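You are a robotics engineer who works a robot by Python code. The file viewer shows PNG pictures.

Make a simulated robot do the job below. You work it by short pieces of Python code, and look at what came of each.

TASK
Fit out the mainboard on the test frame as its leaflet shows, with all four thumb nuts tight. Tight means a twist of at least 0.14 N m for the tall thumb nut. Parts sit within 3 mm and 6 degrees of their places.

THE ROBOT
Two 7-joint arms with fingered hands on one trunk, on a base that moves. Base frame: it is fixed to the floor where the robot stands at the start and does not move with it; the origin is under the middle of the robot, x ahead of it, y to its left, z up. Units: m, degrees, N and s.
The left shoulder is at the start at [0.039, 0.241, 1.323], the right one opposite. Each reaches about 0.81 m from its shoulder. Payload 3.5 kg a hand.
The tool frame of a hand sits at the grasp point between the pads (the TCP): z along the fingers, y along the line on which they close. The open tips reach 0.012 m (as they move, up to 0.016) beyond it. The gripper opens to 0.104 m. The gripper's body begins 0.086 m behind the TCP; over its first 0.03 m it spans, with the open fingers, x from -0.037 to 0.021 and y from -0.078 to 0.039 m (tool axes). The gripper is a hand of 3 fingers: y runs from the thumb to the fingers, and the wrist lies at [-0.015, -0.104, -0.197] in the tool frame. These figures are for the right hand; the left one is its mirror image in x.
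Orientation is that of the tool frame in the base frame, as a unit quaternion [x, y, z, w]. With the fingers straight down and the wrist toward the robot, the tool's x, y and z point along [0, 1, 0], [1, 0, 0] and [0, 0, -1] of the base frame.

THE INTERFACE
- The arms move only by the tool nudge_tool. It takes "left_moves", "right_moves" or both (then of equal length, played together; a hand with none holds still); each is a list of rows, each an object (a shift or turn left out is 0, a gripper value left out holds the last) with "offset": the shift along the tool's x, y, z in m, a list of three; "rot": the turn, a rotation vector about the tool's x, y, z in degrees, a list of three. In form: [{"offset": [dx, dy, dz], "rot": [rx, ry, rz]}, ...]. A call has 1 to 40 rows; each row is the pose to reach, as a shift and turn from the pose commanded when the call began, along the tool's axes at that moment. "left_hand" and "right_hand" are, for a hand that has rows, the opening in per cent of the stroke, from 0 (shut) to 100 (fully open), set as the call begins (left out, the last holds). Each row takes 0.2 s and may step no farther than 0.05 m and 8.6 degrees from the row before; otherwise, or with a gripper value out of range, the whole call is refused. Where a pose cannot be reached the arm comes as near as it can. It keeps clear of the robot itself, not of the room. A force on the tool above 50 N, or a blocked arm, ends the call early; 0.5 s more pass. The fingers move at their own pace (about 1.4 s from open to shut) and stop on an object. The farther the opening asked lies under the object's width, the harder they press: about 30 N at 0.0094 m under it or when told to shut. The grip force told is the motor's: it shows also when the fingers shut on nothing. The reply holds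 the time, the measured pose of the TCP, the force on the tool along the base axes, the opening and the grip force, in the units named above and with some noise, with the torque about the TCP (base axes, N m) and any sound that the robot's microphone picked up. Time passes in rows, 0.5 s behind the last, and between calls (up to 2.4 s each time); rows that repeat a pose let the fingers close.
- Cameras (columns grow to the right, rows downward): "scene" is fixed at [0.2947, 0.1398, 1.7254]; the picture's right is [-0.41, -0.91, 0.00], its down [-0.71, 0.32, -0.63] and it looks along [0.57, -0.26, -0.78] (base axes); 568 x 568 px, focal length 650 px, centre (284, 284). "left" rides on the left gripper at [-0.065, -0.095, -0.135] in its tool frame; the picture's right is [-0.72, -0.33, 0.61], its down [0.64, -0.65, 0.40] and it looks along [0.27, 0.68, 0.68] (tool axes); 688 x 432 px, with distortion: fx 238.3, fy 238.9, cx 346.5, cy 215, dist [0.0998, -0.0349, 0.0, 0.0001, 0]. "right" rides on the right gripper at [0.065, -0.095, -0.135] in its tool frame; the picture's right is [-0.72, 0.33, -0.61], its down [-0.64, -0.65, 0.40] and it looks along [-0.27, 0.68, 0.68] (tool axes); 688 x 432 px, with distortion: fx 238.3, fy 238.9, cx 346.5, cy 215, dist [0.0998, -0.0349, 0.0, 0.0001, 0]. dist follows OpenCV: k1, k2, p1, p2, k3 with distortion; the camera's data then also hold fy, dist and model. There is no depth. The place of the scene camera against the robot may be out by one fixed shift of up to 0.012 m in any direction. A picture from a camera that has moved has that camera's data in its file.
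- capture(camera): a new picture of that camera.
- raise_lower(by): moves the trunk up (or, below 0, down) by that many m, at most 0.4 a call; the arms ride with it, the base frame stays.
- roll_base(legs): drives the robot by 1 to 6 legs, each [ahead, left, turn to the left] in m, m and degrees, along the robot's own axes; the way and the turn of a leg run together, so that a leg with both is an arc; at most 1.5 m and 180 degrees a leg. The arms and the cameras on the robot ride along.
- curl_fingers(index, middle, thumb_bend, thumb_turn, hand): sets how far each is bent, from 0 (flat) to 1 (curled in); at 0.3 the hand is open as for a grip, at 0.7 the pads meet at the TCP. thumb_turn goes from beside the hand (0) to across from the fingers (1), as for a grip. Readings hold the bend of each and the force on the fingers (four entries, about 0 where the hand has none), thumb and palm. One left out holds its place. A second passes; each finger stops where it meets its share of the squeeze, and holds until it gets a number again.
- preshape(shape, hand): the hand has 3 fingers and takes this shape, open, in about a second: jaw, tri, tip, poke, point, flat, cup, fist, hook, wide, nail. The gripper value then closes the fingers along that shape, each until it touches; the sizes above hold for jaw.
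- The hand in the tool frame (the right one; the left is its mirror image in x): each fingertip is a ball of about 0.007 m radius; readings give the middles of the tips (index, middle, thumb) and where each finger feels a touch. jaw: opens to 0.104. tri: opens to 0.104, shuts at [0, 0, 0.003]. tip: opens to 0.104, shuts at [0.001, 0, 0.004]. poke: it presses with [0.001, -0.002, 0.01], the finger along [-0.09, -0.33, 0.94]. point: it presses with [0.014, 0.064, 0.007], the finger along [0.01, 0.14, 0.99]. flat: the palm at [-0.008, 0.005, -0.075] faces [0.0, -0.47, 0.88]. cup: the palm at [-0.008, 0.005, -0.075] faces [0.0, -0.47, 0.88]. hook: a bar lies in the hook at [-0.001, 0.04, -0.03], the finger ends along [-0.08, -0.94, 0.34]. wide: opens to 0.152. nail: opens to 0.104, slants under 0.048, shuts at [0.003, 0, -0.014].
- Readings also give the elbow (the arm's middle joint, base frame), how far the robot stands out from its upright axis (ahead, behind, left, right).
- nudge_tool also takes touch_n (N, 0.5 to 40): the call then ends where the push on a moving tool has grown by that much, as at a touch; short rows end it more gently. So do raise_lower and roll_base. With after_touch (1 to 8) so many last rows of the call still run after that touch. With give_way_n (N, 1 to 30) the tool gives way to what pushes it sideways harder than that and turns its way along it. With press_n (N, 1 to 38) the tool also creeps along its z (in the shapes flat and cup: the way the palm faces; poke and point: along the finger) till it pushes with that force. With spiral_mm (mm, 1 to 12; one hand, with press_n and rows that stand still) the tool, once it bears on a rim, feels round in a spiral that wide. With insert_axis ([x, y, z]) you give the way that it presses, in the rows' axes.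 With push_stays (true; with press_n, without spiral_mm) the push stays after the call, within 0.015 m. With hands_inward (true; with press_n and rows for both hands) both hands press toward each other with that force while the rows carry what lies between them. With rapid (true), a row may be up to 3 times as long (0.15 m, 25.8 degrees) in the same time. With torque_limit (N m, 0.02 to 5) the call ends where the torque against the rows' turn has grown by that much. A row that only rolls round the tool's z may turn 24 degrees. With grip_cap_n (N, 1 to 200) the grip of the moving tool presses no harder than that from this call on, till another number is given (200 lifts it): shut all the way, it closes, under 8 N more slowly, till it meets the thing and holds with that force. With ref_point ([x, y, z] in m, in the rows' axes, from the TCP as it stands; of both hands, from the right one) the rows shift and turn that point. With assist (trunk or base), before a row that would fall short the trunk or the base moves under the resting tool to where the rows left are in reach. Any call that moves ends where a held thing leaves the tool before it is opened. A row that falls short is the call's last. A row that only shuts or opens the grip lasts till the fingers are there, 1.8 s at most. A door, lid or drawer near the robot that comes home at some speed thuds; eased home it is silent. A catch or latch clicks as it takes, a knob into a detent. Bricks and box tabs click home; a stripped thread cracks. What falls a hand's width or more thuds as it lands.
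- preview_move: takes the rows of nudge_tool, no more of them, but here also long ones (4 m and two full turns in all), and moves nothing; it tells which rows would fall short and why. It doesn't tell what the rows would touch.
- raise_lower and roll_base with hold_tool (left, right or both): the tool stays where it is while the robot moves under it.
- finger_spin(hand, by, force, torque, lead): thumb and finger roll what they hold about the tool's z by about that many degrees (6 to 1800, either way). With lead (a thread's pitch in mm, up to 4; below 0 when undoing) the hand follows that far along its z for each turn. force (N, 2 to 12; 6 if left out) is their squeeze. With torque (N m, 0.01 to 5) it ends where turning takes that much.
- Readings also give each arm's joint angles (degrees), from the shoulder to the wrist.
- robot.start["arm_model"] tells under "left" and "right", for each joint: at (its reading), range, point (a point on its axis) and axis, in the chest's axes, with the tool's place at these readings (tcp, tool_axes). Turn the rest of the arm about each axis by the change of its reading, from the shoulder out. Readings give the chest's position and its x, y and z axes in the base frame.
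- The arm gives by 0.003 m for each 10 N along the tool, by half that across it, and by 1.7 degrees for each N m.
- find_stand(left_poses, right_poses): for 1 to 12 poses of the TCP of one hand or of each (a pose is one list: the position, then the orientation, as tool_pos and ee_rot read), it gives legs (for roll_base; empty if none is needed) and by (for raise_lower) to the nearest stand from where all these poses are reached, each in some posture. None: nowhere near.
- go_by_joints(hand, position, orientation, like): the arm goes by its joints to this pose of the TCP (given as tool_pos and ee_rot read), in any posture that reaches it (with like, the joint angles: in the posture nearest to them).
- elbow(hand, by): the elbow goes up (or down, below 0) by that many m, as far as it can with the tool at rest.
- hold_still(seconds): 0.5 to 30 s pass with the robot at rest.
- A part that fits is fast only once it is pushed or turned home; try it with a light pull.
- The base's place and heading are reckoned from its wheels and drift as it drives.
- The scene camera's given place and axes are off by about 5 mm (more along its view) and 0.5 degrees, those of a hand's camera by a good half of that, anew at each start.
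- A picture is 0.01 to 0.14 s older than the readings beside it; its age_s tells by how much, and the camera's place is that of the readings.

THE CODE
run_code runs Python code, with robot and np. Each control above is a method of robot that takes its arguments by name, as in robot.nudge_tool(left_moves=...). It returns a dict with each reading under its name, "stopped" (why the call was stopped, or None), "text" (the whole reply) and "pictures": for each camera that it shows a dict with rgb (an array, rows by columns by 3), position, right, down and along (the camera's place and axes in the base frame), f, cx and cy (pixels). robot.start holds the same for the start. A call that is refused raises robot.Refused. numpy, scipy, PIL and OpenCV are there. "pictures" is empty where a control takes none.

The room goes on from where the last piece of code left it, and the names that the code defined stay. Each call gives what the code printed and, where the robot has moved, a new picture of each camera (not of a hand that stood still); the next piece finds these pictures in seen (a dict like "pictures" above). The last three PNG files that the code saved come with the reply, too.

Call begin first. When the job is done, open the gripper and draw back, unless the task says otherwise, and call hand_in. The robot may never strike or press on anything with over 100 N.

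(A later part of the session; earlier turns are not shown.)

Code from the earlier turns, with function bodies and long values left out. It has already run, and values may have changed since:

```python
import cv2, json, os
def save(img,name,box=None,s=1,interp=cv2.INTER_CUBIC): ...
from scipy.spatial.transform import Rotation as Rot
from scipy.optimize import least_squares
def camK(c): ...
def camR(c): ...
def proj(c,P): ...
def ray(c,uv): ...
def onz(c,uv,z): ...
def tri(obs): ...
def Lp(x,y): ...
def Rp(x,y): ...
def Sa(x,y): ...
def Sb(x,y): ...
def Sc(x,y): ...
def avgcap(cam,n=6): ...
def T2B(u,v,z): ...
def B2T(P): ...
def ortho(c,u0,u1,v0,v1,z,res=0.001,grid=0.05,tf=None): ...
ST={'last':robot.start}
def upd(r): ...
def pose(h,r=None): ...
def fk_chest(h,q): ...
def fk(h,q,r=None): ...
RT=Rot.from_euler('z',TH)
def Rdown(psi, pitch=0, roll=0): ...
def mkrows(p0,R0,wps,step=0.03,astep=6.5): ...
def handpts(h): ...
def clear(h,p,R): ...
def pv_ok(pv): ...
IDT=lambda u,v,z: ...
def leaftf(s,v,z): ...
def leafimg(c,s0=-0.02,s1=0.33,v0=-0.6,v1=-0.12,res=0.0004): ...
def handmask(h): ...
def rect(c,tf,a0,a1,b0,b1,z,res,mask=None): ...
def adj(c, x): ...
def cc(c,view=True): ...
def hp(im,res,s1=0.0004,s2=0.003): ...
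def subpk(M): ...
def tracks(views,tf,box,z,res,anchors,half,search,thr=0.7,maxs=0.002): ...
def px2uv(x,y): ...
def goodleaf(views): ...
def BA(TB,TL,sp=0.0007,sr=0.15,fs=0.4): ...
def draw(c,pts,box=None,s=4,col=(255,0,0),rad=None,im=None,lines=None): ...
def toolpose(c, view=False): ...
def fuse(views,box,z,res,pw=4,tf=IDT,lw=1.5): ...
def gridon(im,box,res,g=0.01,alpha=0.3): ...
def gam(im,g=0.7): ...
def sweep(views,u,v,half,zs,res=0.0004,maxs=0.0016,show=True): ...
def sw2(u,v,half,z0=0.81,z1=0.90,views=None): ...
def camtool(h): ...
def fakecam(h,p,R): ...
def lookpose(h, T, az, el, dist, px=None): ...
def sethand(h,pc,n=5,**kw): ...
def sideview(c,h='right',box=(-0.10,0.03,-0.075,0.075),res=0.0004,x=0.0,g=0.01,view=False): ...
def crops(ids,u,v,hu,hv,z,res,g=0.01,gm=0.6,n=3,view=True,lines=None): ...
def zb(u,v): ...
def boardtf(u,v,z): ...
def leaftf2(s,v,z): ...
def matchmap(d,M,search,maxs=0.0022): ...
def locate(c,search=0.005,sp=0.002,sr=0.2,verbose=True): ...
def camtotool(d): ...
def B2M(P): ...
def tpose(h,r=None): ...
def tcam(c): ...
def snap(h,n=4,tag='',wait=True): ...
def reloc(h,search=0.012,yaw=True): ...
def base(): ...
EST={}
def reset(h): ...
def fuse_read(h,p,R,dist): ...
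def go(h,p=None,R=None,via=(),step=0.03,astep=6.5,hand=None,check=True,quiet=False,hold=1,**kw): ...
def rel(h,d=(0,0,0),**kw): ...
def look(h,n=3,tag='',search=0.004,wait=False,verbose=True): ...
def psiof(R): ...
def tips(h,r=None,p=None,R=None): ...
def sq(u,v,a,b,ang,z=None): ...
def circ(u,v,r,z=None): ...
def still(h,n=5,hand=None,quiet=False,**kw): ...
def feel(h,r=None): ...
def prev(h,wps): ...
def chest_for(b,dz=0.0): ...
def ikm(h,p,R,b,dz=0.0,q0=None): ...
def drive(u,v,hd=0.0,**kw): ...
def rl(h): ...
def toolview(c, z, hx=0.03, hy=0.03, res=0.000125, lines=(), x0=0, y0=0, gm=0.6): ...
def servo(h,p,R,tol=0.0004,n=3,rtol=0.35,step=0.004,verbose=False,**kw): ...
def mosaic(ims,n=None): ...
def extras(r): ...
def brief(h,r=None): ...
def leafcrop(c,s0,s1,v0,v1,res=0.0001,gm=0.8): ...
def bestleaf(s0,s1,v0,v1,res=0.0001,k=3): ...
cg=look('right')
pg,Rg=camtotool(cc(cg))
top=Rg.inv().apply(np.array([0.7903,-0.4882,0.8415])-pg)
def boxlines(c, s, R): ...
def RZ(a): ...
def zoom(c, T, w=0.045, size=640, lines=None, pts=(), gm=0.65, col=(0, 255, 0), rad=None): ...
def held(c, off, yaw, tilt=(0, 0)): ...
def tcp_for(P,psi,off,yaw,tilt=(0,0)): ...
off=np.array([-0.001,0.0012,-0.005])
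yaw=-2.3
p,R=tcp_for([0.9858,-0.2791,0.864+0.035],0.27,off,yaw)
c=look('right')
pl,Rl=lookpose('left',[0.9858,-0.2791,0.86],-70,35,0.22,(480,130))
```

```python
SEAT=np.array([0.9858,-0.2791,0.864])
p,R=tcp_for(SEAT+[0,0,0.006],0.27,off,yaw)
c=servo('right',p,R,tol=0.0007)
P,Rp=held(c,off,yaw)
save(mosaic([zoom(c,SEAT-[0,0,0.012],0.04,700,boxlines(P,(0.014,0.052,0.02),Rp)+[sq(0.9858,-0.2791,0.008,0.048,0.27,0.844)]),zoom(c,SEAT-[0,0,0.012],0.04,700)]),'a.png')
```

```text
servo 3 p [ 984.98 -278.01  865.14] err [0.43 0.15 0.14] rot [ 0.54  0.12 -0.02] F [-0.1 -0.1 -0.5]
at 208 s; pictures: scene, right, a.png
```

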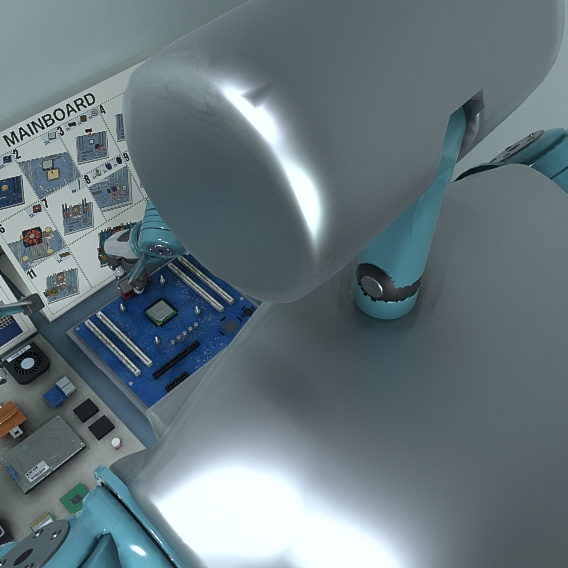

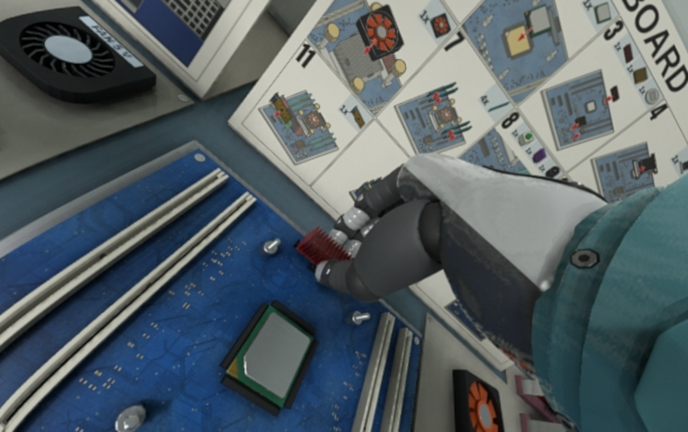

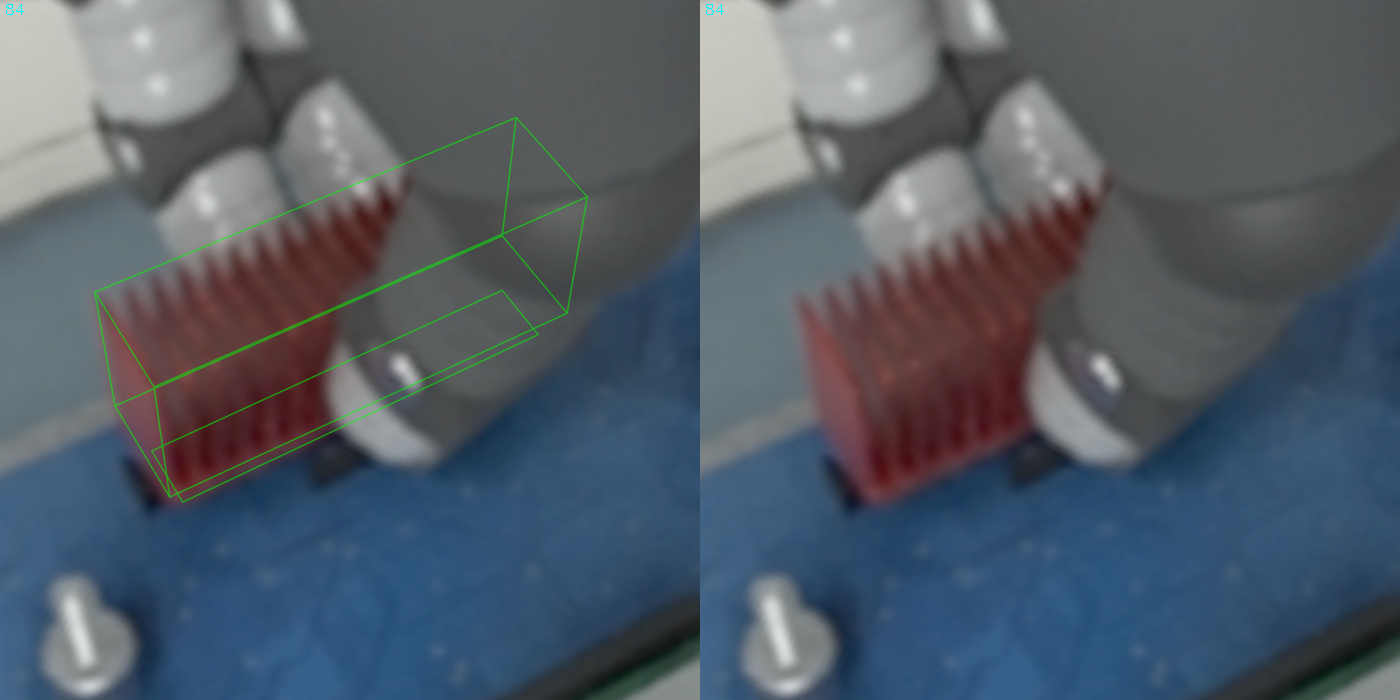

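```python
def fitheld(obs,off0,yaw0,tilt0=(0,0),sig=(0.002,0.001,0.0007,4,2,4),verbose=True,holder=None):
    # obs: (view, model point or (pointA,pointB) line, pixel in the zoom picture)
    x0=np.r_[off0,yaw0,tilt0]
    def f(x):
        res=[]
        for c,m,px in obs:
            P,Rp=held(c if holder is None else holder,x[:3],x[3],x[4:6]); vc=ST['vc'][c['id']]; m=np.array(m,float)
            q=proj(vc,P+Rp.apply(m))
            if m.ndim==1: res+=list((q[0]-px)/2.5)
            else:
                t=q[1]-q[0]; t/=np.linalg.norm(t); res.append((t[0]*(px[1]-q[0,1])-t[1]*(px[0]-q[0,0]))/2.0)
        return np.r_[res,(x-x0)/np.array(sig)]
    s=least_squares(f,x0,x_scale=np.array(sig)); x=s.x
    if verbose: print('off mm',np.round(x[:3]*1e3,2),'yaw %.2f'%x[3],'tilt',np.round(x[4:],2),'res',np.round(s.fun[:-6],1))
    return x[:3],x[3],tuple(x[4:])
a,b,h=0.007,0.026,0.02
obs=[(c,(a,b,0),(96,296)),(c,(-a,b,-h),(172,511)),(c,((-a,b,-h),(-a,-b,-h)),(310,448)),(c,((a,b,0),(a,-b,0)),(385,175)),(c,(a,b,-h),(117,418)),(c,((-a,b,0),(-a,b,-h)),(160,440))]
off,yaw,tilt=fitheld(obs,off,yaw)
p,R=tcp_for(SEAT+[0,0,0.005],0.27,off,yaw,tilt)
c=servo('right',p,R,tol=0.0007,n=2)
p,R=tcp_for(SEAT+[0,0,-0.004],0.27,off,yaw,tilt)
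r=go('right',p,R,step=0.001,touch_n=4,hold=0); c=look('right')
P,Rp=held(c,off,yaw,tilt); print('part',P*1e3)
save(mosaic([zoom(c,SEAT-[0,0,0.012],0.04,700,boxlines(SEAT,(0.014,0.052,0.02),RZ(0.27)))]),'a.png')
```

```text
off mm [-0.53  0.43 -5.45] yaw -2.13 tilt [0.67 3.93] res [-1.   0.7  0.2 -1.2  1.7 -1.3  0.2  1.   0.6]
servo 1 p [ 985.49 -278.97  864.09] err [-0.23 -0.33  0.56] rot [-0.21 -0.14  0.18] F [-0.5  0.2 -1.1]
r p=[ 984.1 -277.5  857.8] psi=2.6 z=[ 0.069 -0.014] F=[-0.2  0.8  1.1] T=[-0.    0.04  0.01] op=11.9 gf=11.7 elb=[ 0.64 -0.45  1.08] q=[36, 8, -45, 67, 1, -56, 43] STOP stopped in row 10 (right hand): touch {'right_touch': [[0.0068, 0.0083, 0.0029], [-0.0103, 0.0066, 0.0041], [0.0, -0.0077, 0.0034]], 'heard': 'snap'}
locate 86 r [8, 33] inl 38 med 0.10 dTCP mm [0.15 0.42 0.29] drot [-0.04  0.04  0.03]
  vis p [ 985.88 -278.96  857.75] est err [-1.81  1.5   0.03] psi 2.61 [ 0.0695 -0.0118]
part [ 985.9591 -279.4009  863.2273]
at 212 s; pictures: scene, right, a.png
```

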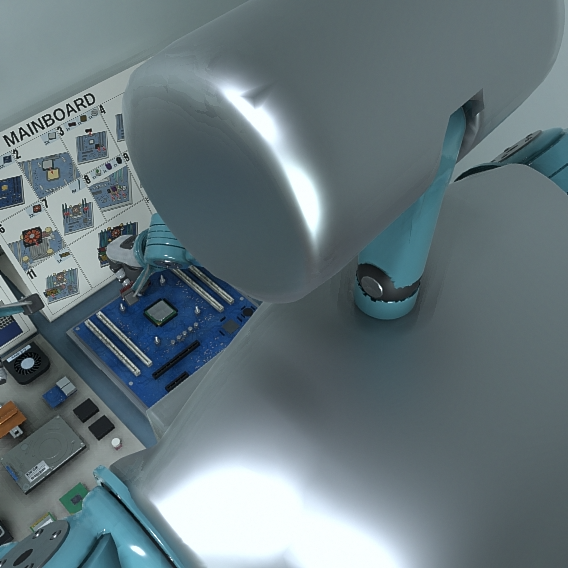

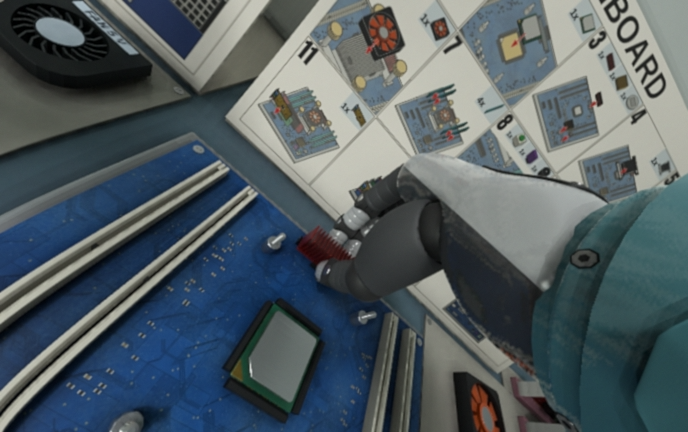

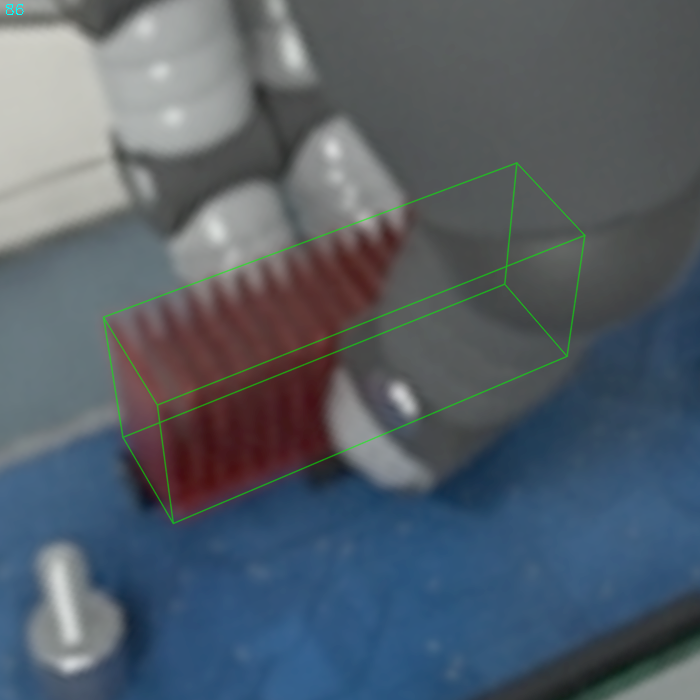

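```python
def pulltest(h,n=2.0,d=0.003):
    z0=EST[h][0][2]
    r=rel(h,(0,0,d),step=0.0005,touch_n=n,hold=0); s=r['stopped']
    r=upd(robot.hold_still(seconds=0.6)); print('  pull: stopped' if s else '  pull: free', 'meanF',np.round(RT.inv().apply(r.get(h+'_mean force',r[h+'_ft_force'])),1)); return s
r=still('right',4,press_n=7); c=look('right')
r=rel('right',(0,0,0.002),step=0.001); r=still('right',3); c=look('right')
pulltest('right'); c=look('right')
save(mosaic([zoom(c,SEAT-[0,0,0.012],0.04,600,boxlines(SEAT,(0.014,0.052,0.02),RZ(0.27)))]),'a.png')
```

```text
r p=[ 983.7 -278.3  857.6] psi=2.6 z=[ 0.069 -0.014] F=[-2.3 -1.3  5.9] T=[0.03 0.04 0.  ] op=11.9 gf=12.0 elb=[ 0.64 -0.45  1.08] q=[36, 8, -45, 67, 1, -55, 43] {'right_touch': [[0.0063, 0.0076, 0.0023], [-0.0098, 0.0072, 0.0035], [0.0001, -0.0071, 0.003]]} meanF=[-0.6 -0.4  5.1]
  tips [[6.4, 11.9, 3.6], [-11.0, 11.9, 3.5], [0.4, -11.2, 3.4]] ff [6.1, 4.3, 0.0, 0.0, 12.1, 0.0]
locate 87 r [7, 33] inl 38 med 0.09 dTCP mm [ 0.75  0.04 -0.26] drot [0.02 0.1  0.14]
  vis p [ 985.99 -278.82  857.25] est err [-2.32  0.55  0.34] psi 2.61 [ 0.0725 -0.0109]
r p=[ 983.5 -278.5  857.8] psi=2.6 z=[ 0.069 -0.014] F=[0.6 0.5 3.5] T=[0.   0.06 0.  ] op=11.9 gf=11.5 elb=[ 0.64 -0.45  1.08] q=[36, 8, -45, 67, 1, -55, 43] {'right_touch': [[0.0051, 0.0081, 0.0032], [-0.0101, 0.0067, 0.0028], [-0.0005, -0.0065, 0.0037]]}
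r p=[ 983.5 -278.4  857.8] psi=2.6 z=[ 0.069 -0.014] F=[1.7 0.8 3.2] T=[ 0.02  0.05 -0.02] op=11.9 gf=11.8 elb=[ 0.64 -0.45  1.08] q=[36, 8, -45, 67, 1, -55, 43] {'right_touch': [[0.0065, 0.0078, 0.0026], [-0.0112, 0.0075, 0.0035], [0.0003, -0.0066, 0.0035]]} meanF=[0.3 0.8 3.5]
  tips [[6.4, 11.9, 3.6], [-11.0, 11.9, 3.5], [0.4, -11.2, 3.4]] ff [6.7, 4.5, 0.1, 0.0, 10.6, 0.0]
locate 88 r [8, 33] inl 38 med 0.09 dTCP mm [ 0.81  0.04 -0.26] drot [0.01 0.12 0.13]
  vis p [ 985.87 -278.94  857.39] est err [-0.07  0.15  1.74] psi 2.63 [ 0.0721 -0.0106]
r p=[ 984.3 -278.2  858.1] psi=2.6 z=[ 0.067 -0.013] F=[ 2.1  0.8 -0.6] T=[0.02 0.02 0.04] op=11.3 gf=12.2 elb=[ 0.63 -0.45  1.08] q=[36, 8, -45, 68, 1, -56, 43] STOP stopped in row 4 (right hand): touch {'right_touch': [[0.0065, 0.0084, 0.0027], [-0.0122, 0.0074, 0.0036], [-0.0002, -0.0061, 0.0035]]}
  pull: stopped meanF [0.4 2.1 0. ]
locate 89 r [8, 33] inl 38 med 0.10 dTCP mm [ 0.33 -0.57 -0.37] drot [-0.01  0.13  0.06]
  vis p [ 985.62 -278.95  857.78] est err [-1.28  0.76  0.3 ] psi 2.68 [ 0.0698 -0.011 ]
at 216 s; pictures: scene, a.png
```

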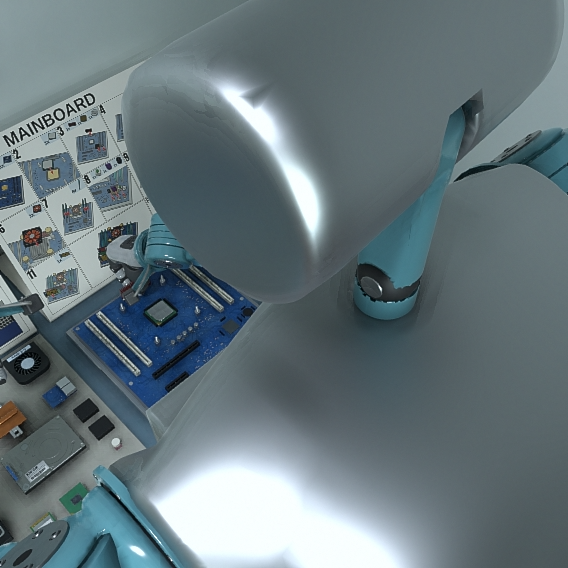

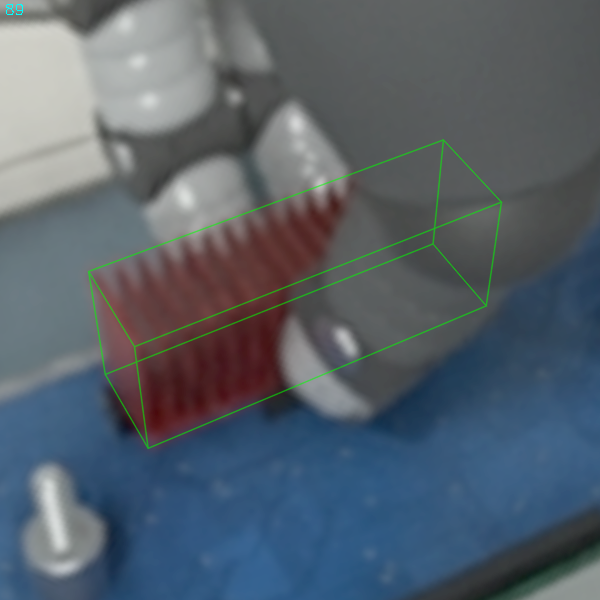

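```python
pulltest('right',2.5,0.004); c=look('right')
r=still('right',4,hand=22)
r=rel('right',(0,0,0.05),step=0.012)
r=go('right',[0.94,-0.40,0.93],Rdown(-20),step=0.02); c=look('right')
save(mosaic([zoom(c,SEAT-[0,0,0.012],0.045,600,boxlines(SEAT,(0.014,0.052,0.02),RZ(0.27)))]),'a.png')
for psi in (90,70,-90,-70):
    print(psi,ikm('right',[0.9178,-0.6112,0.816],Rdown(psi),base()))
for psi in (45,0,-45,90):
    print(psi,ikm('right',[0.819,-0.384,0.84],Rdown(psi),base()))
for psi in (3.5,-86.5,93.5):
    for dz in(0,-0.1,-0.2): print(psi,dz,ikm('right',[0.997,-0.7505,0.833],Rdown(psi),base(),dz))
```

```text
r p=[ 984.3 -278.4  858.2] psi=2.6 z=[ 0.067 -0.013] F=[ 1.   1.3 -0.4] T=[0.02 0.02 0.01] op=11.3 gf=11.9 elb=[ 0.64 -0.45  1.08] q=[36, 8, -45, 68, 1, -56, 43] STOP stopped in row 3 (right hand): touch {'right_touch': [[0.0062, 0.0072, 0.0031], [-0.011, 0.0068, 0.0031], [0.0, -0.0067, 0.0026]]}
  pull: stopped meanF [ 1.2  1.7 -0.4]
locate 90 r [8, 33] inl 38 med 0.09 dTCP mm [ 0.26 -0.57 -0.42] drot [-0.01  0.13  0.05]
  vis p [ 985.42 -278.97  857.85] est err [-1.15  0.59  0.33] psi 2.61 [ 0.0706 -0.0117]
r p=[ 983.2 -278.1  858.1] psi=2.6 z=[ 0.067 -0.013] F=[ 0.1  0.1 -0.2] T=[ 0.    0.01 -0.03] op=22.7 gf=0.0 elb=[ 0.64 -0.45  1.08] q=[36, 8, -45, 68, 1, -56, 43] meanF=[0.4 0.6 0.1]
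  tips [[5.4, 18.9, 4.5], [-11.4, 17.4, 4.4], [0.0, -18.9, 3.1]] ff [0.0, 0.1, 0.0, 0.0, 0.0, 0.0]
r p=[ 984.7 -279.5  906.4] psi=2.6 z=[ 0.067 -0.013] F=[ 0.7  0.4 -0.6] T=[0.02 0.02 0.03] op=22.7 gf=0.0 elb=[ 0.64 -0.46  1.09] q=[37, 10, -43, 77, 3, -65, 40]
r p=[ 938.6 -399.4  930.6] psi=-20.1 z=[-0.007  0.001] F=[ 0.3  0.1 -0.6] T=[ 0.03 -0.03 -0.02] op=22.7 gf=0.1 elb=[ 0.6  -0.52  1.07] q=[29, 21, -33, 96, 2, -83, 52]
locate 91 r [8, 51] inl 55 med 0.09 dTCP mm [0.22 0.37 0.33] drot [0.01 0.01 0.32]
  vis p [ 940.01 -399.88  930.43] est err [-0.58  0.14 -0.18] psi -19.93 [-0.0025  0.0011]
90 {'err': 22.0, 'marg': 9, 'q': [55, 30, -45, 11, 94, -73, -127], 'elb': [0.68, -0.56, 1.17]}
70 {'err': 11.6, 'marg': 9, 'q': [53, 31, -45, 11, 101, -67, -114], 'elb': [0.67, -0.57, 1.17]}
-90 {'err': 0.0, 'marg': 31, 'q': [37, 19, -25, 50, -8, -83, 101], 'elb': [0.64, -0.52, 1.1]}
-70 {'err': 0.0, 'marg': 39, 'q': [28, 24, -22, 63, -7, -75, 85], 'elb': [0.6, -0.54, 1.08]}
45 {'err': 0.0, 'marg': 44, 'q': [22, 47, -51, 100, 47, -41, -5], 'elb': [0.54, -0.63, 1.12]}
0 {'err': 0.0, 'marg': 35, 'q': [12, 37, -46, 108, 2, -63, 55], 'elb': [0.51, -0.59, 1.08]}
-45 {'err': 0.0, 'marg': 20, 'q': [15, 21, -47, 101, -13, -94, 89], 'elb': [0.54, -0.52, 1.05]}
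90 {'err': 0.0, 'marg': 50, 'q': [30, 38, -46, 81, 82, -65, -74], 'elb': [0.59, -0.6, 1.11]}
3.5 0 {'err': 28.0, 'marg': 9, 'q': [51, 32, -2, 11, 59, -33, -60], 'elb': [0.67, -0.59, 1.17]}
3.5 -0.1 {'err': 3.8, 'marg': 9, 'q': [62, 36, 0, 11, 48, -49, -54], 'elb': [0.68, -0.6, 1.12]}
3.5 -0.2 {'err': 0.0, 'marg': 36, 'q': [57, 43, -8, 39, 51, -66, -34], 'elb': [0.65, -0.63, 1.02]}
-86.5 0 {'err': 30.9, 'marg': 9, 'q': [56, 22, -16, 11, -13, -48, 89], 'elb': [0.7, -0.54, 1.18]}
-86.5 -0.1 {'err': 6.9, 'marg': 9, 'q': [67, 24, -26, 11, -3, -62, 81], 'elb': [0.72, -0.54, 1.12]}
-86.5 -0.2 {'err': 0.0, 'marg': 30, 'q': [68, 30, -27, 32, 2, -84, 75], 'elb': [0.71, -0.57, 1.03]}
93.5 0 {'err': 76.9, 'marg': 9, 'q': [58, 36, -41, 11, 86, -63, -134], 'elb': [0.68, -0.59, 1.2]}
93.5 -0.1 {'err': 58.0, 'marg': 9, 'q': [69, 40, -56, 11, 96, -75, -130], 'elb': [0.69, -0.6, 1.14]}
93.5 -0.2 {'err': 48.8, 'marg': 9, 'q': [79, 41, -46, 11, 82, -87, -126], 'elb': [0.69, -0.61, 1.09]}
at 224 s; pictures: scene, right, a.png
```

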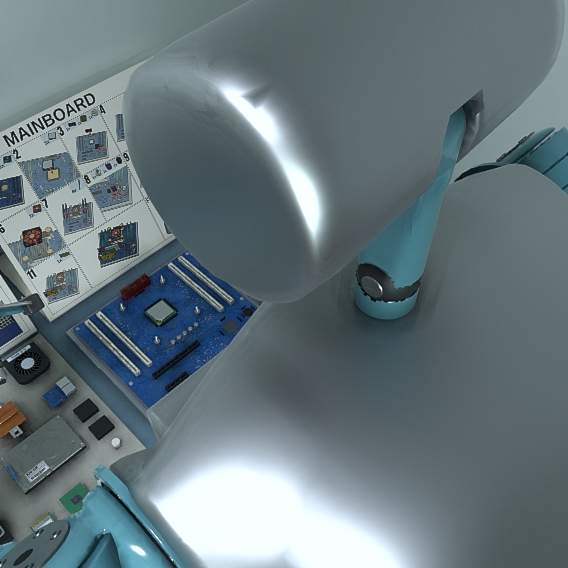

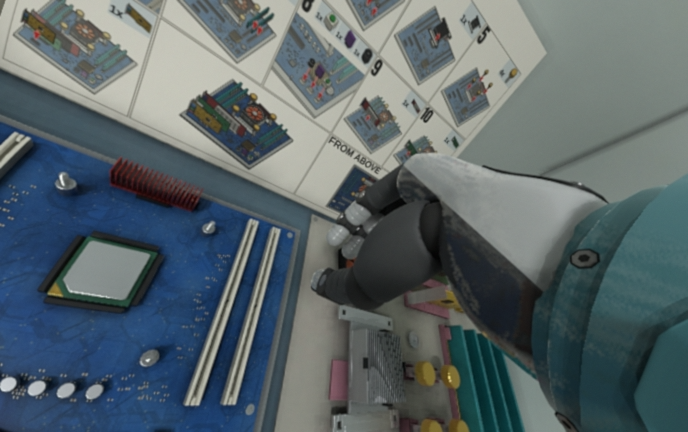

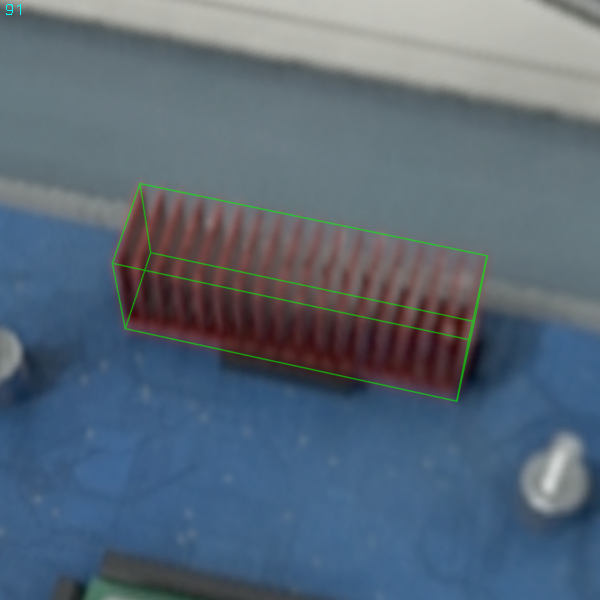

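```python
r=go('right',[0.93,-0.55,0.94],Rdown(-60))
r=upd(robot.preshape(shape='nail',hand='right')); r=still('right',6,hand=28)
r=go('right',[0.9158,-0.6122,0.90],Rdown(-90)); c=look('right')
r=go('right',[0.9158,-0.6122,0.865],Rdown(-90),step=0.012); c=look('right'); 
BAT=np.array([0.9178,-0.6112,0.8252])
save(mosaic([zoom(c,BAT+[0,0,0.02],0.08,700,[circ(BAT[0],BAT[1],0.01,BAT[2])],pts=tips('right'),rad=0.007),crops([c],BAT[0],BAT[1],0.03,0.03,BAT[2],0.0001,n=1,lines=[circ(BAT[0],BAT[1],0.01)])]),'a.png')
```

```text
r p=[ 929.6 -550.2  938.8] psi=-60.0 z=[0.002 0.   ] F=[-0.   0.5  1. ] T=[-0.04 -0.01  0.01] op=22.7 gf=0.1 elb=[ 0.6  -0.54  1.08] q=[28, 23, -19, 89, -5, -95, 71]
r p=[ 929.7 -550.1  938.8] psi=-60.0 z=[ 0.004 -0.002] F=[ 0.4 -0.  -0.5] T=[0.01 0.01 0.  ] op=28.4 gf=0.1 elb=[ 0.6  -0.54  1.08] q=[28, 23, -19, 89, -5, -95, 71] meanF=[0.3 0.2 0.1]
  tips [[1.8, 21.9, -12.5], [-9.1, -4.2, -47.4], [2.5, -23.0, -15.6]] ff [0.0, 0.0, 0.0, 0.0, 0.0, 0.0]
r p=[ 914.6 -611.   900.2] psi=-90.1 z=[ 0.002 -0.   ] F=[ 0.9 -0.2  0.5] T=[ 0.02 -0.03  0.01] op=28.4 gf=0.1 elb=[ 0.62 -0.52  1.08] q=[32, 19, -12, 71, -14, -99, 89]
locate: too few [0, 0]
r p=[ 915.1 -611.5  864.3] psi=-89.8 z=[0.    0.002] F=[ 0.   0.1 -0.7] T=[-0.01 -0.01  0.  ] op=28.4 gf=0.1 elb=[ 0.62 -0.51  1.09] q=[32, 17, -13, 64, -15, -92, 92]
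locate: too few [0, 0]
at 232 s; pictures: scene, right, a.png
```

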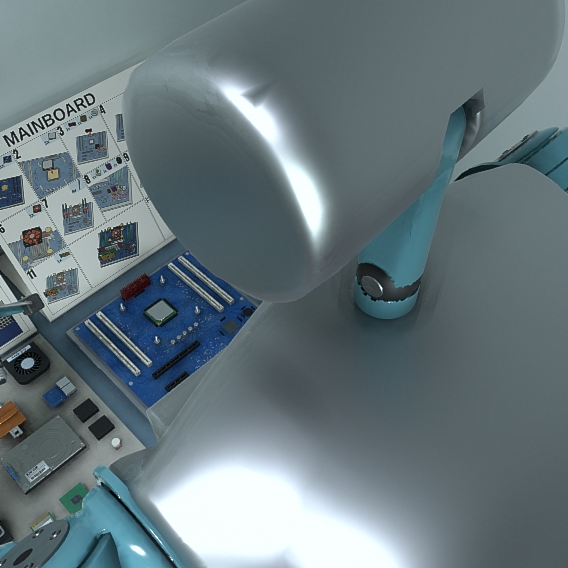

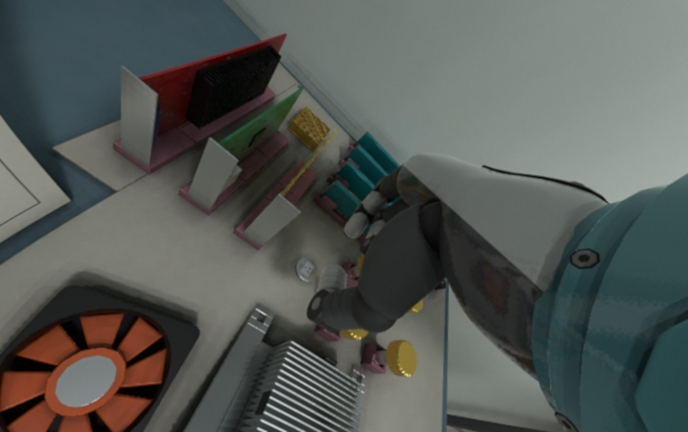

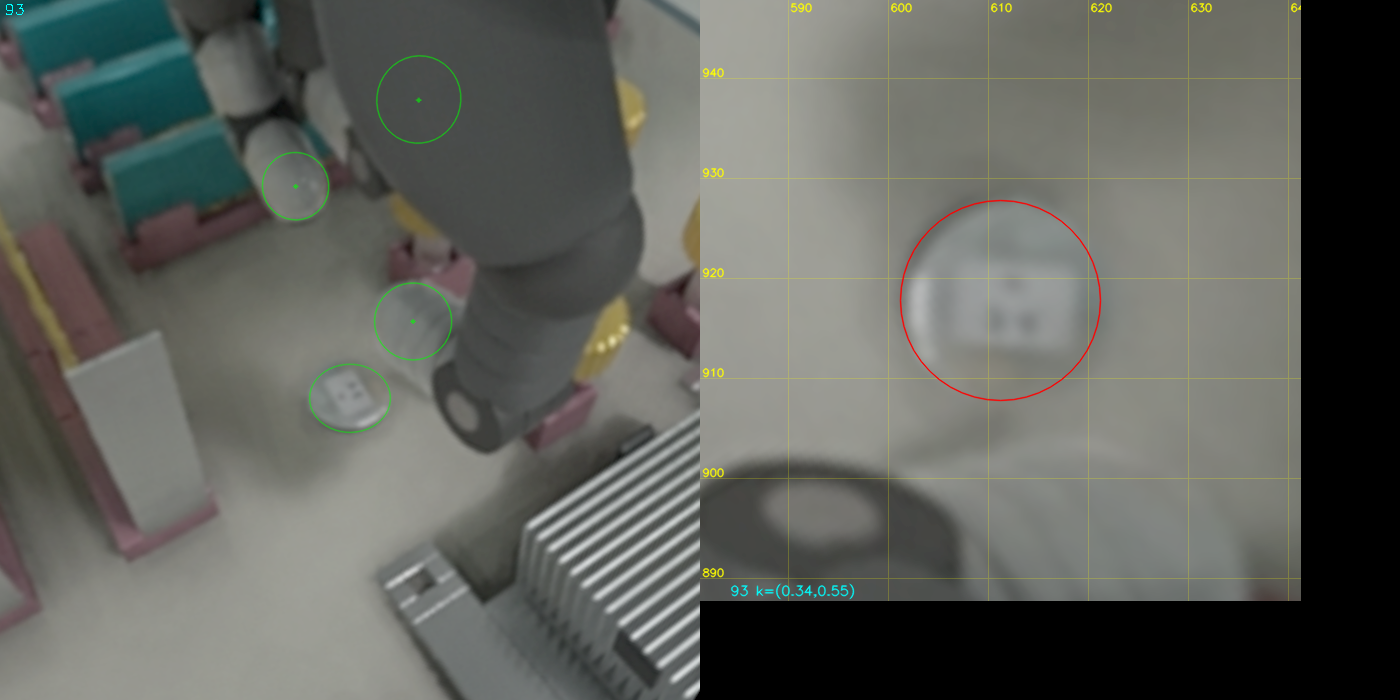

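```python
BAT=np.array([0.9172,-0.6127,0.8252])
r=go('right',[0.9152,-0.6130,0.826],Rdown(-90),step=0.004,touch_n=3.5,hold=0); c=look('right',verbose=False)
im1=zoom(c,BAT+[0,0,0.01],0.05,700,[circ(BAT[0],BAT[1],0.01,BAT[2])],pts=tips('right'),rad=0.007)
if not r['stopped']:
    r=go('right',[0.9152,-0.6130,0.810],Rdown(-90),step=0.001,touch_n=3.5,hold=0); c=look('right',verbose=False); feel('right')
save(mosaic([im1,zoom(c,BAT+[0,0,0.01],0.05,700,[circ(BAT[0],BAT[1],0.01,BAT[2])],pts=tips('right'),rad=0.007)]),'a.png')
```

```text
r p=[ 914. -612.  825.] psi=-90.4 z=[ 0. -0.] F=[-0.1  0.4 -0.4] T=[ 0.    0.   -0.02] op=28.4 gf=0.1 elb=[ 0.63 -0.51  1.09] q=[33, 16, -15, 54, -14, -85, 96]
r p=[ 913.2 -613.1  816. ] psi=-90.4 z=[ 0.002 -0.   ] F=[-0.5 -0.5  1.3] T=[ 0.    0.04 -0.01] op=29.2 gf=0.1 elb=[ 0.63 -0.51  1.08] q=[34, 16, -15, 51, -15, -83, 97] STOP stopped in row 13 (right hand): touch {'right_touch': [[0.0064, 0.0173, -0.007], None, None]}
  tips [[2.3, 21.7, -13.8], [-9.1, -4.2, -47.4], [2.5, -23.0, -15.6]] ff [0.8, 0.0, 0.0, 0.0, 0.1, 0.0]
at 238 s; pictures: scene, right, a.png
```

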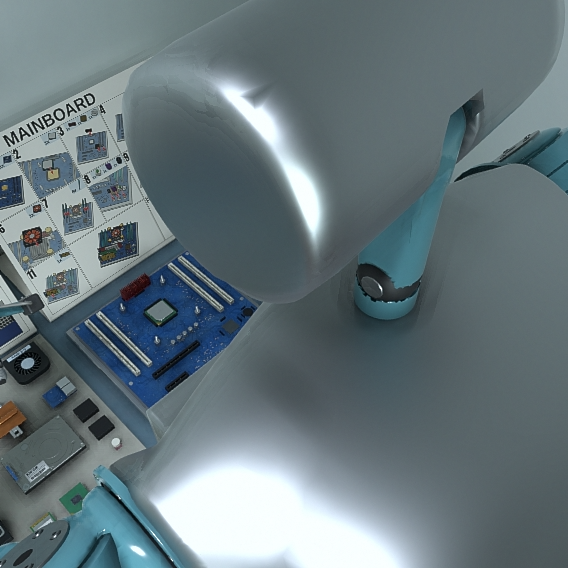

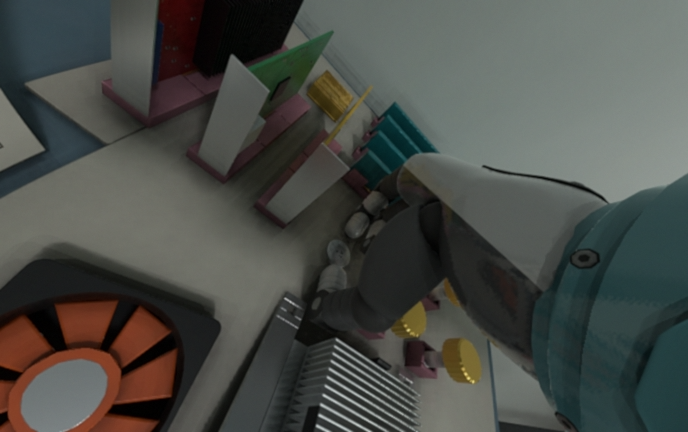

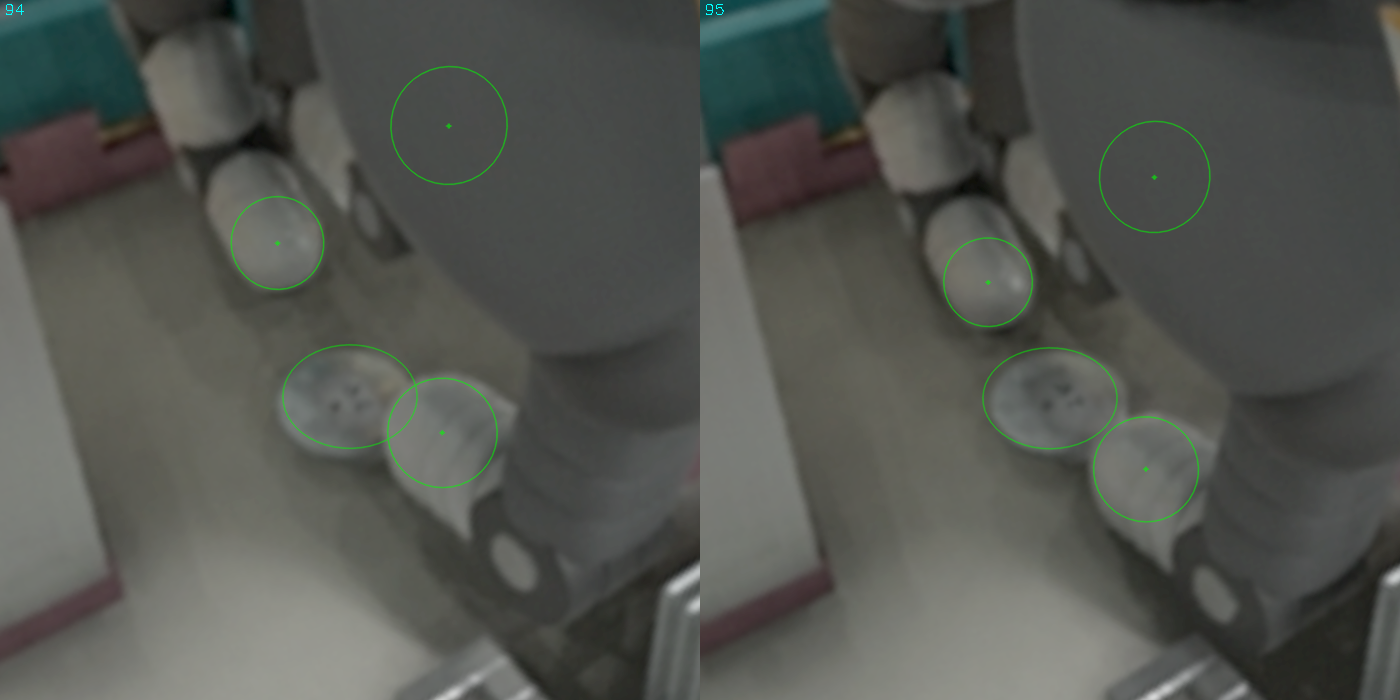

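```python
r=still('right',4,press_n=3)
r=still('right',9,hand=0,grip_cap_n=5,press_n=3)
cg=look('right',verbose=False)
r=rel('right',(0,0,0.008),step=0.004); feel('right'); c=look('right',verbose=False)
save(mosaic([toolview(k,-0.0095,0.03,0.03,0.0001,lines=[circ(0,0.003,0.01)]) for k in (cg,c)]),'a.png')
```

```text
r p=[ 913.2 -613.6  816. ] psi=-90.4 z=[ 0.002 -0.002] F=[-0.9  0.4  3. ] T=[-0.06 -0.01 -0.04] op=28.9 gf=0.1 elb=[ 0.63 -0.51  1.09] q=[34, 16, -15, 51, -15, -83, 97] {'right_touch': [[0.0073, 0.0174, -0.0063], None, None]} meanF=[-0.4  0.3  3. ]
  tips [[2.3, 21.7, -13.8], [-9.1, -4.2, -47.4], [2.5, -23.0, -15.6]] ff [3.3, 0.0, 0.1, 0.0, 0.0, 0.1]
r p=[ 914.  -611.5  816.1] psi=-90.4 z=[ 0.002 -0.   ] F=[-1.  -0.1  3.9] T=[ 0.   -0.02 -0.03] op=14.9 gf=5.1 elb=[ 0.63 -0.5   1.08] q=[34, 16, -15, 51, -15, -83, 97] {'right_touch': [[0.0025, 0.0084, -0.0088], None, [0.0039, -0.0114, -0.0093]]} meanF=[-0.3 -0.1  2.9]
  tips [[2.7, 13.6, -13.6], [-9.6, -2.4, -56.2], [3.0, -15.6, -15.1]] ff [6.0, 0.0, 0.1, 0.0, 6.0, 0.0]
r p=[ 913.2 -612.8  823.2] psi=-90.4 z=[ 0. -0.] F=[-0.  -0.3  0.1] T=[-0.03 -0.01  0.03] op=14.3 gf=5.0 elb=[ 0.63 -0.51  1.09] q=[33, 16, -15, 53, -15, -84, 96] {'right_touch': [[0.0026, 0.0093, -0.0084], None, [0.0044, -0.0102, -0.0074]]}
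  tips [[2.7, 13.6, -13.6], [-9.6, -2.4, -56.2], [3.0, -15.6, -15.1]] ff [4.3, 0.0, 0.1, 0.0, 4.6, 0.1]
at 242 s; pictures: scene, right, a.png
```

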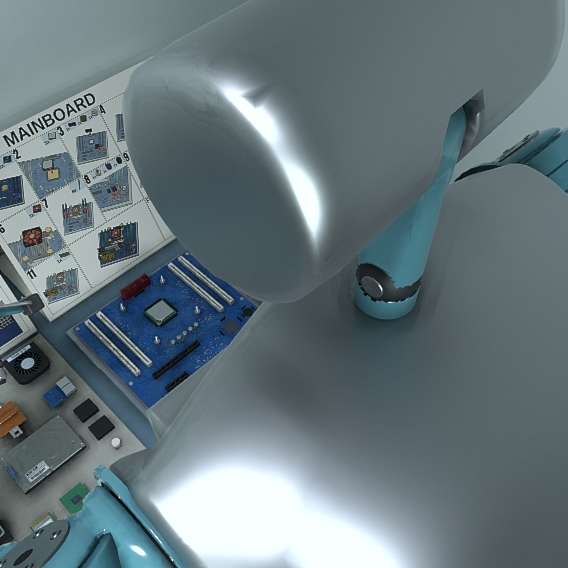

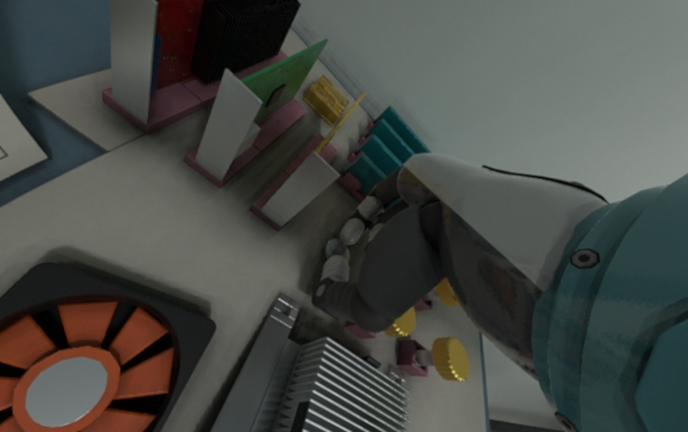

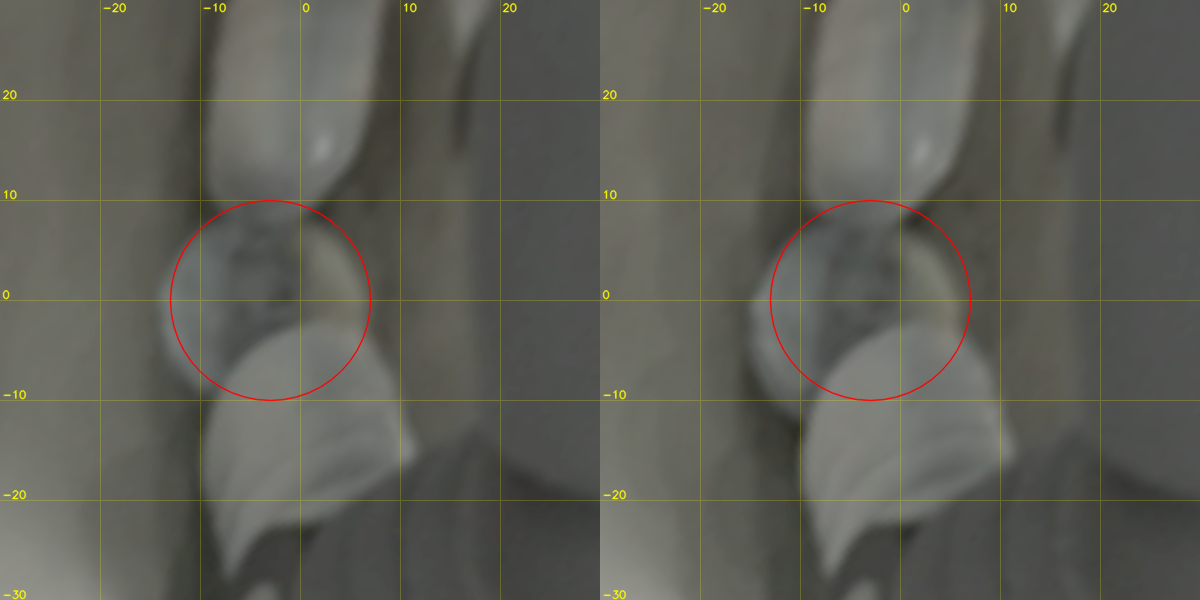

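```python
r=still('right',5); c1=look('right',verbose=False)
r=rel('right',(0,0,0.016),step=0.008); feel('right'); c2=look('right',verbose=False)
save(mosaic([toolview(k,-0.0095,0.025,0.025,0.0001,lines=[circ(0,0.003,0.01)]) for k in (c,c1,c2)]),'a.png')
```

```text
r p=[ 913.4 -613.   823.2] psi=-90.4 z=[ 0.002 -0.   ] F=[-0.3  0.2  0.3] T=[ 0.01  0.03 -0.01] op=14.3 gf=5.1 elb=[ 0.63 -0.51  1.09] q=[33, 16, -15, 53, -15, -84, 96] {'right_touch': [[0.0026, 0.0091, -0.0086], None, [0.004, -0.01, -0.0074]]} meanF=[ 0.   0.  -0.3]
  tips [[2.7, 13.6, -13.6], [-9.6, -2.4, -56.2], [3.0, -15.6, -15.1]] ff [4.4, 0.0, 0.1, 0.0, 4.7, 0.1]
r p=[ 914.5 -613.2  838.4] psi=-90.4 z=[ 0.002 -0.   ] F=[0.3 0.2 0.4] T=[-0.01  0.01  0.01] op=14.3 gf=4.8 elb=[ 0.63 -0.51  1.09] q=[32, 17, -14, 58, -14, -88, 95] {'right_touch': [[0.0033, 0.0085, -0.0082], None, [0.0041, -0.0112, -0.0082]]}
  tips [[2.7, 13.6, -13.6], [-9.6, -2.4, -56.2], [3.0, -15.6, -15.1]] ff [4.3, 0.0, 0.1, 0.0, 4.5, 0.0]
at 244 s; pictures: scene, right, a.png
```

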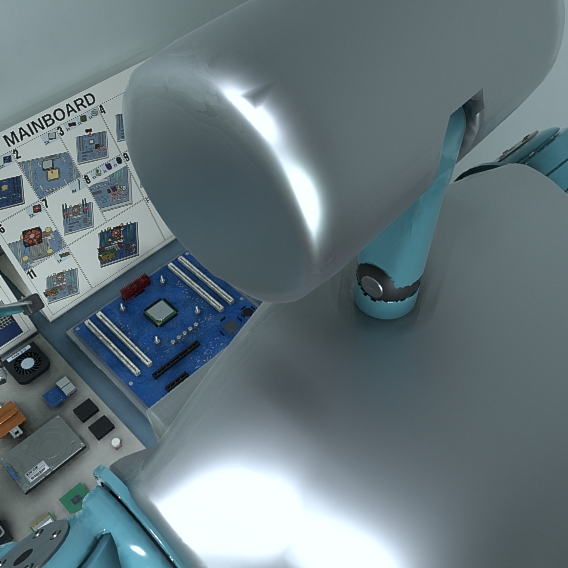

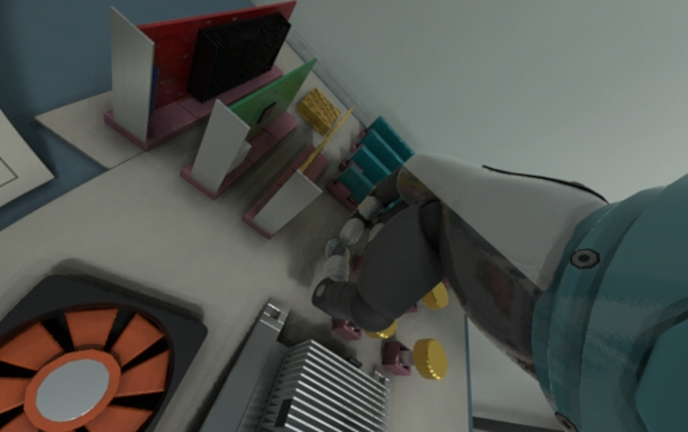

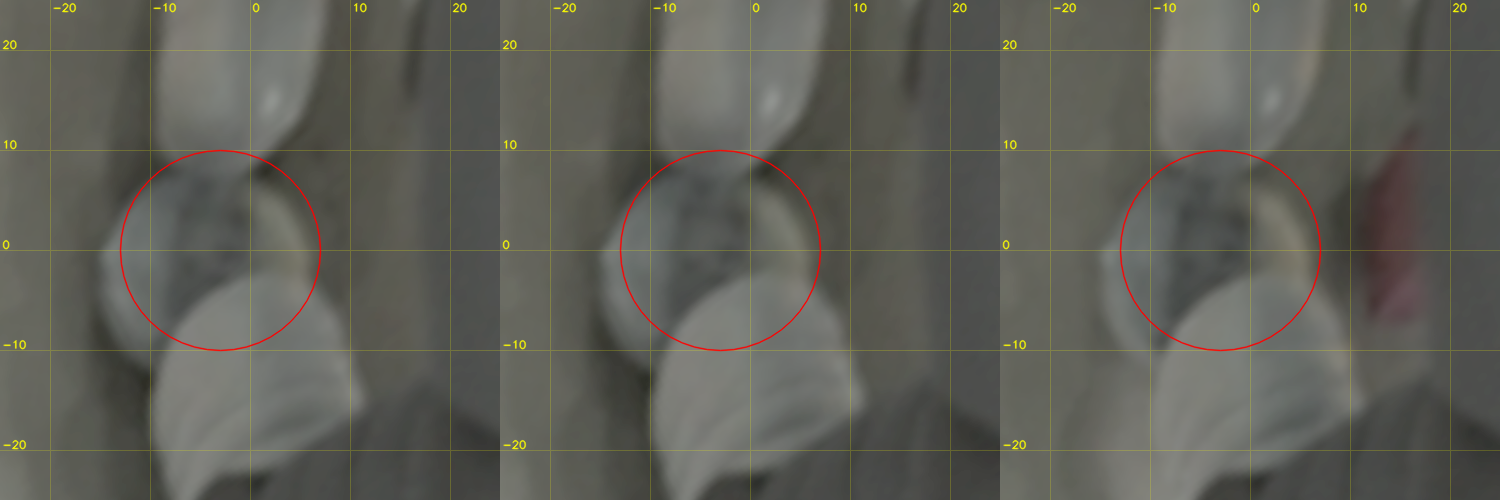

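```python
r=go('right',[0.914,-0.612,0.875],step=0.008)
for b in [(0.415,-0.186,0),(0.415,-0.1,0),(0.415,-0.05,0),(0.38,-0.08,0),(0.38,-0.03,0)]:
    print(b,ikm('right',[0.8155,-0.385,0.84],Rdown(-85),b))
```

```text
r p=[ 914.1 -610.2  874.8] psi=-90.4 z=[ 0.002 -0.   ] F=[ 0.5 -0.4 -0.8] T=[-0.   -0.04  0.02] op=14.3 gf=4.6 elb=[ 0.62 -0.52  1.09] q=[32, 18, -13, 66, -14, -94, 92] {'right_touch': [[0.0036, 0.0093, -0.0079], None, [0.0039, -0.0111, -0.0084]]}
(0.415, -0.186, 0) {'err': 0.0, 'marg': 11, 'q': [12, -8, -19, 86, -41, -104, 97], 'elb': [0.53, -0.38, 1.03]}
(0.415, -0.1, 0) {'err': 0.0, 'marg': 13, 'q': [10, 2, -13, 92, -34, -101, 92], 'elb': [0.52, -0.34, 1.03]}
(0.415, -0.05, 0) {'err': 0.0, 'marg': 16, 'q': [9, 6, -8, 93, -30, -98, 88], 'elb': [0.51, -0.32, 1.03]}
(0.38, -0.08, 0) {'err': 0.0, 'marg': 16, 'q': [16, 3, -11, 84, -32, -98, 91], 'elb': [0.52, -0.33, 1.04]}
(0.38, -0.03, 0) {'err': 0.0, 'marg': 19, 'q': [16, 9, -9, 84, -26, -96, 89], 'elb': [0.51, -0.31, 1.04]}
at 246 s; pictures: scene, right
```

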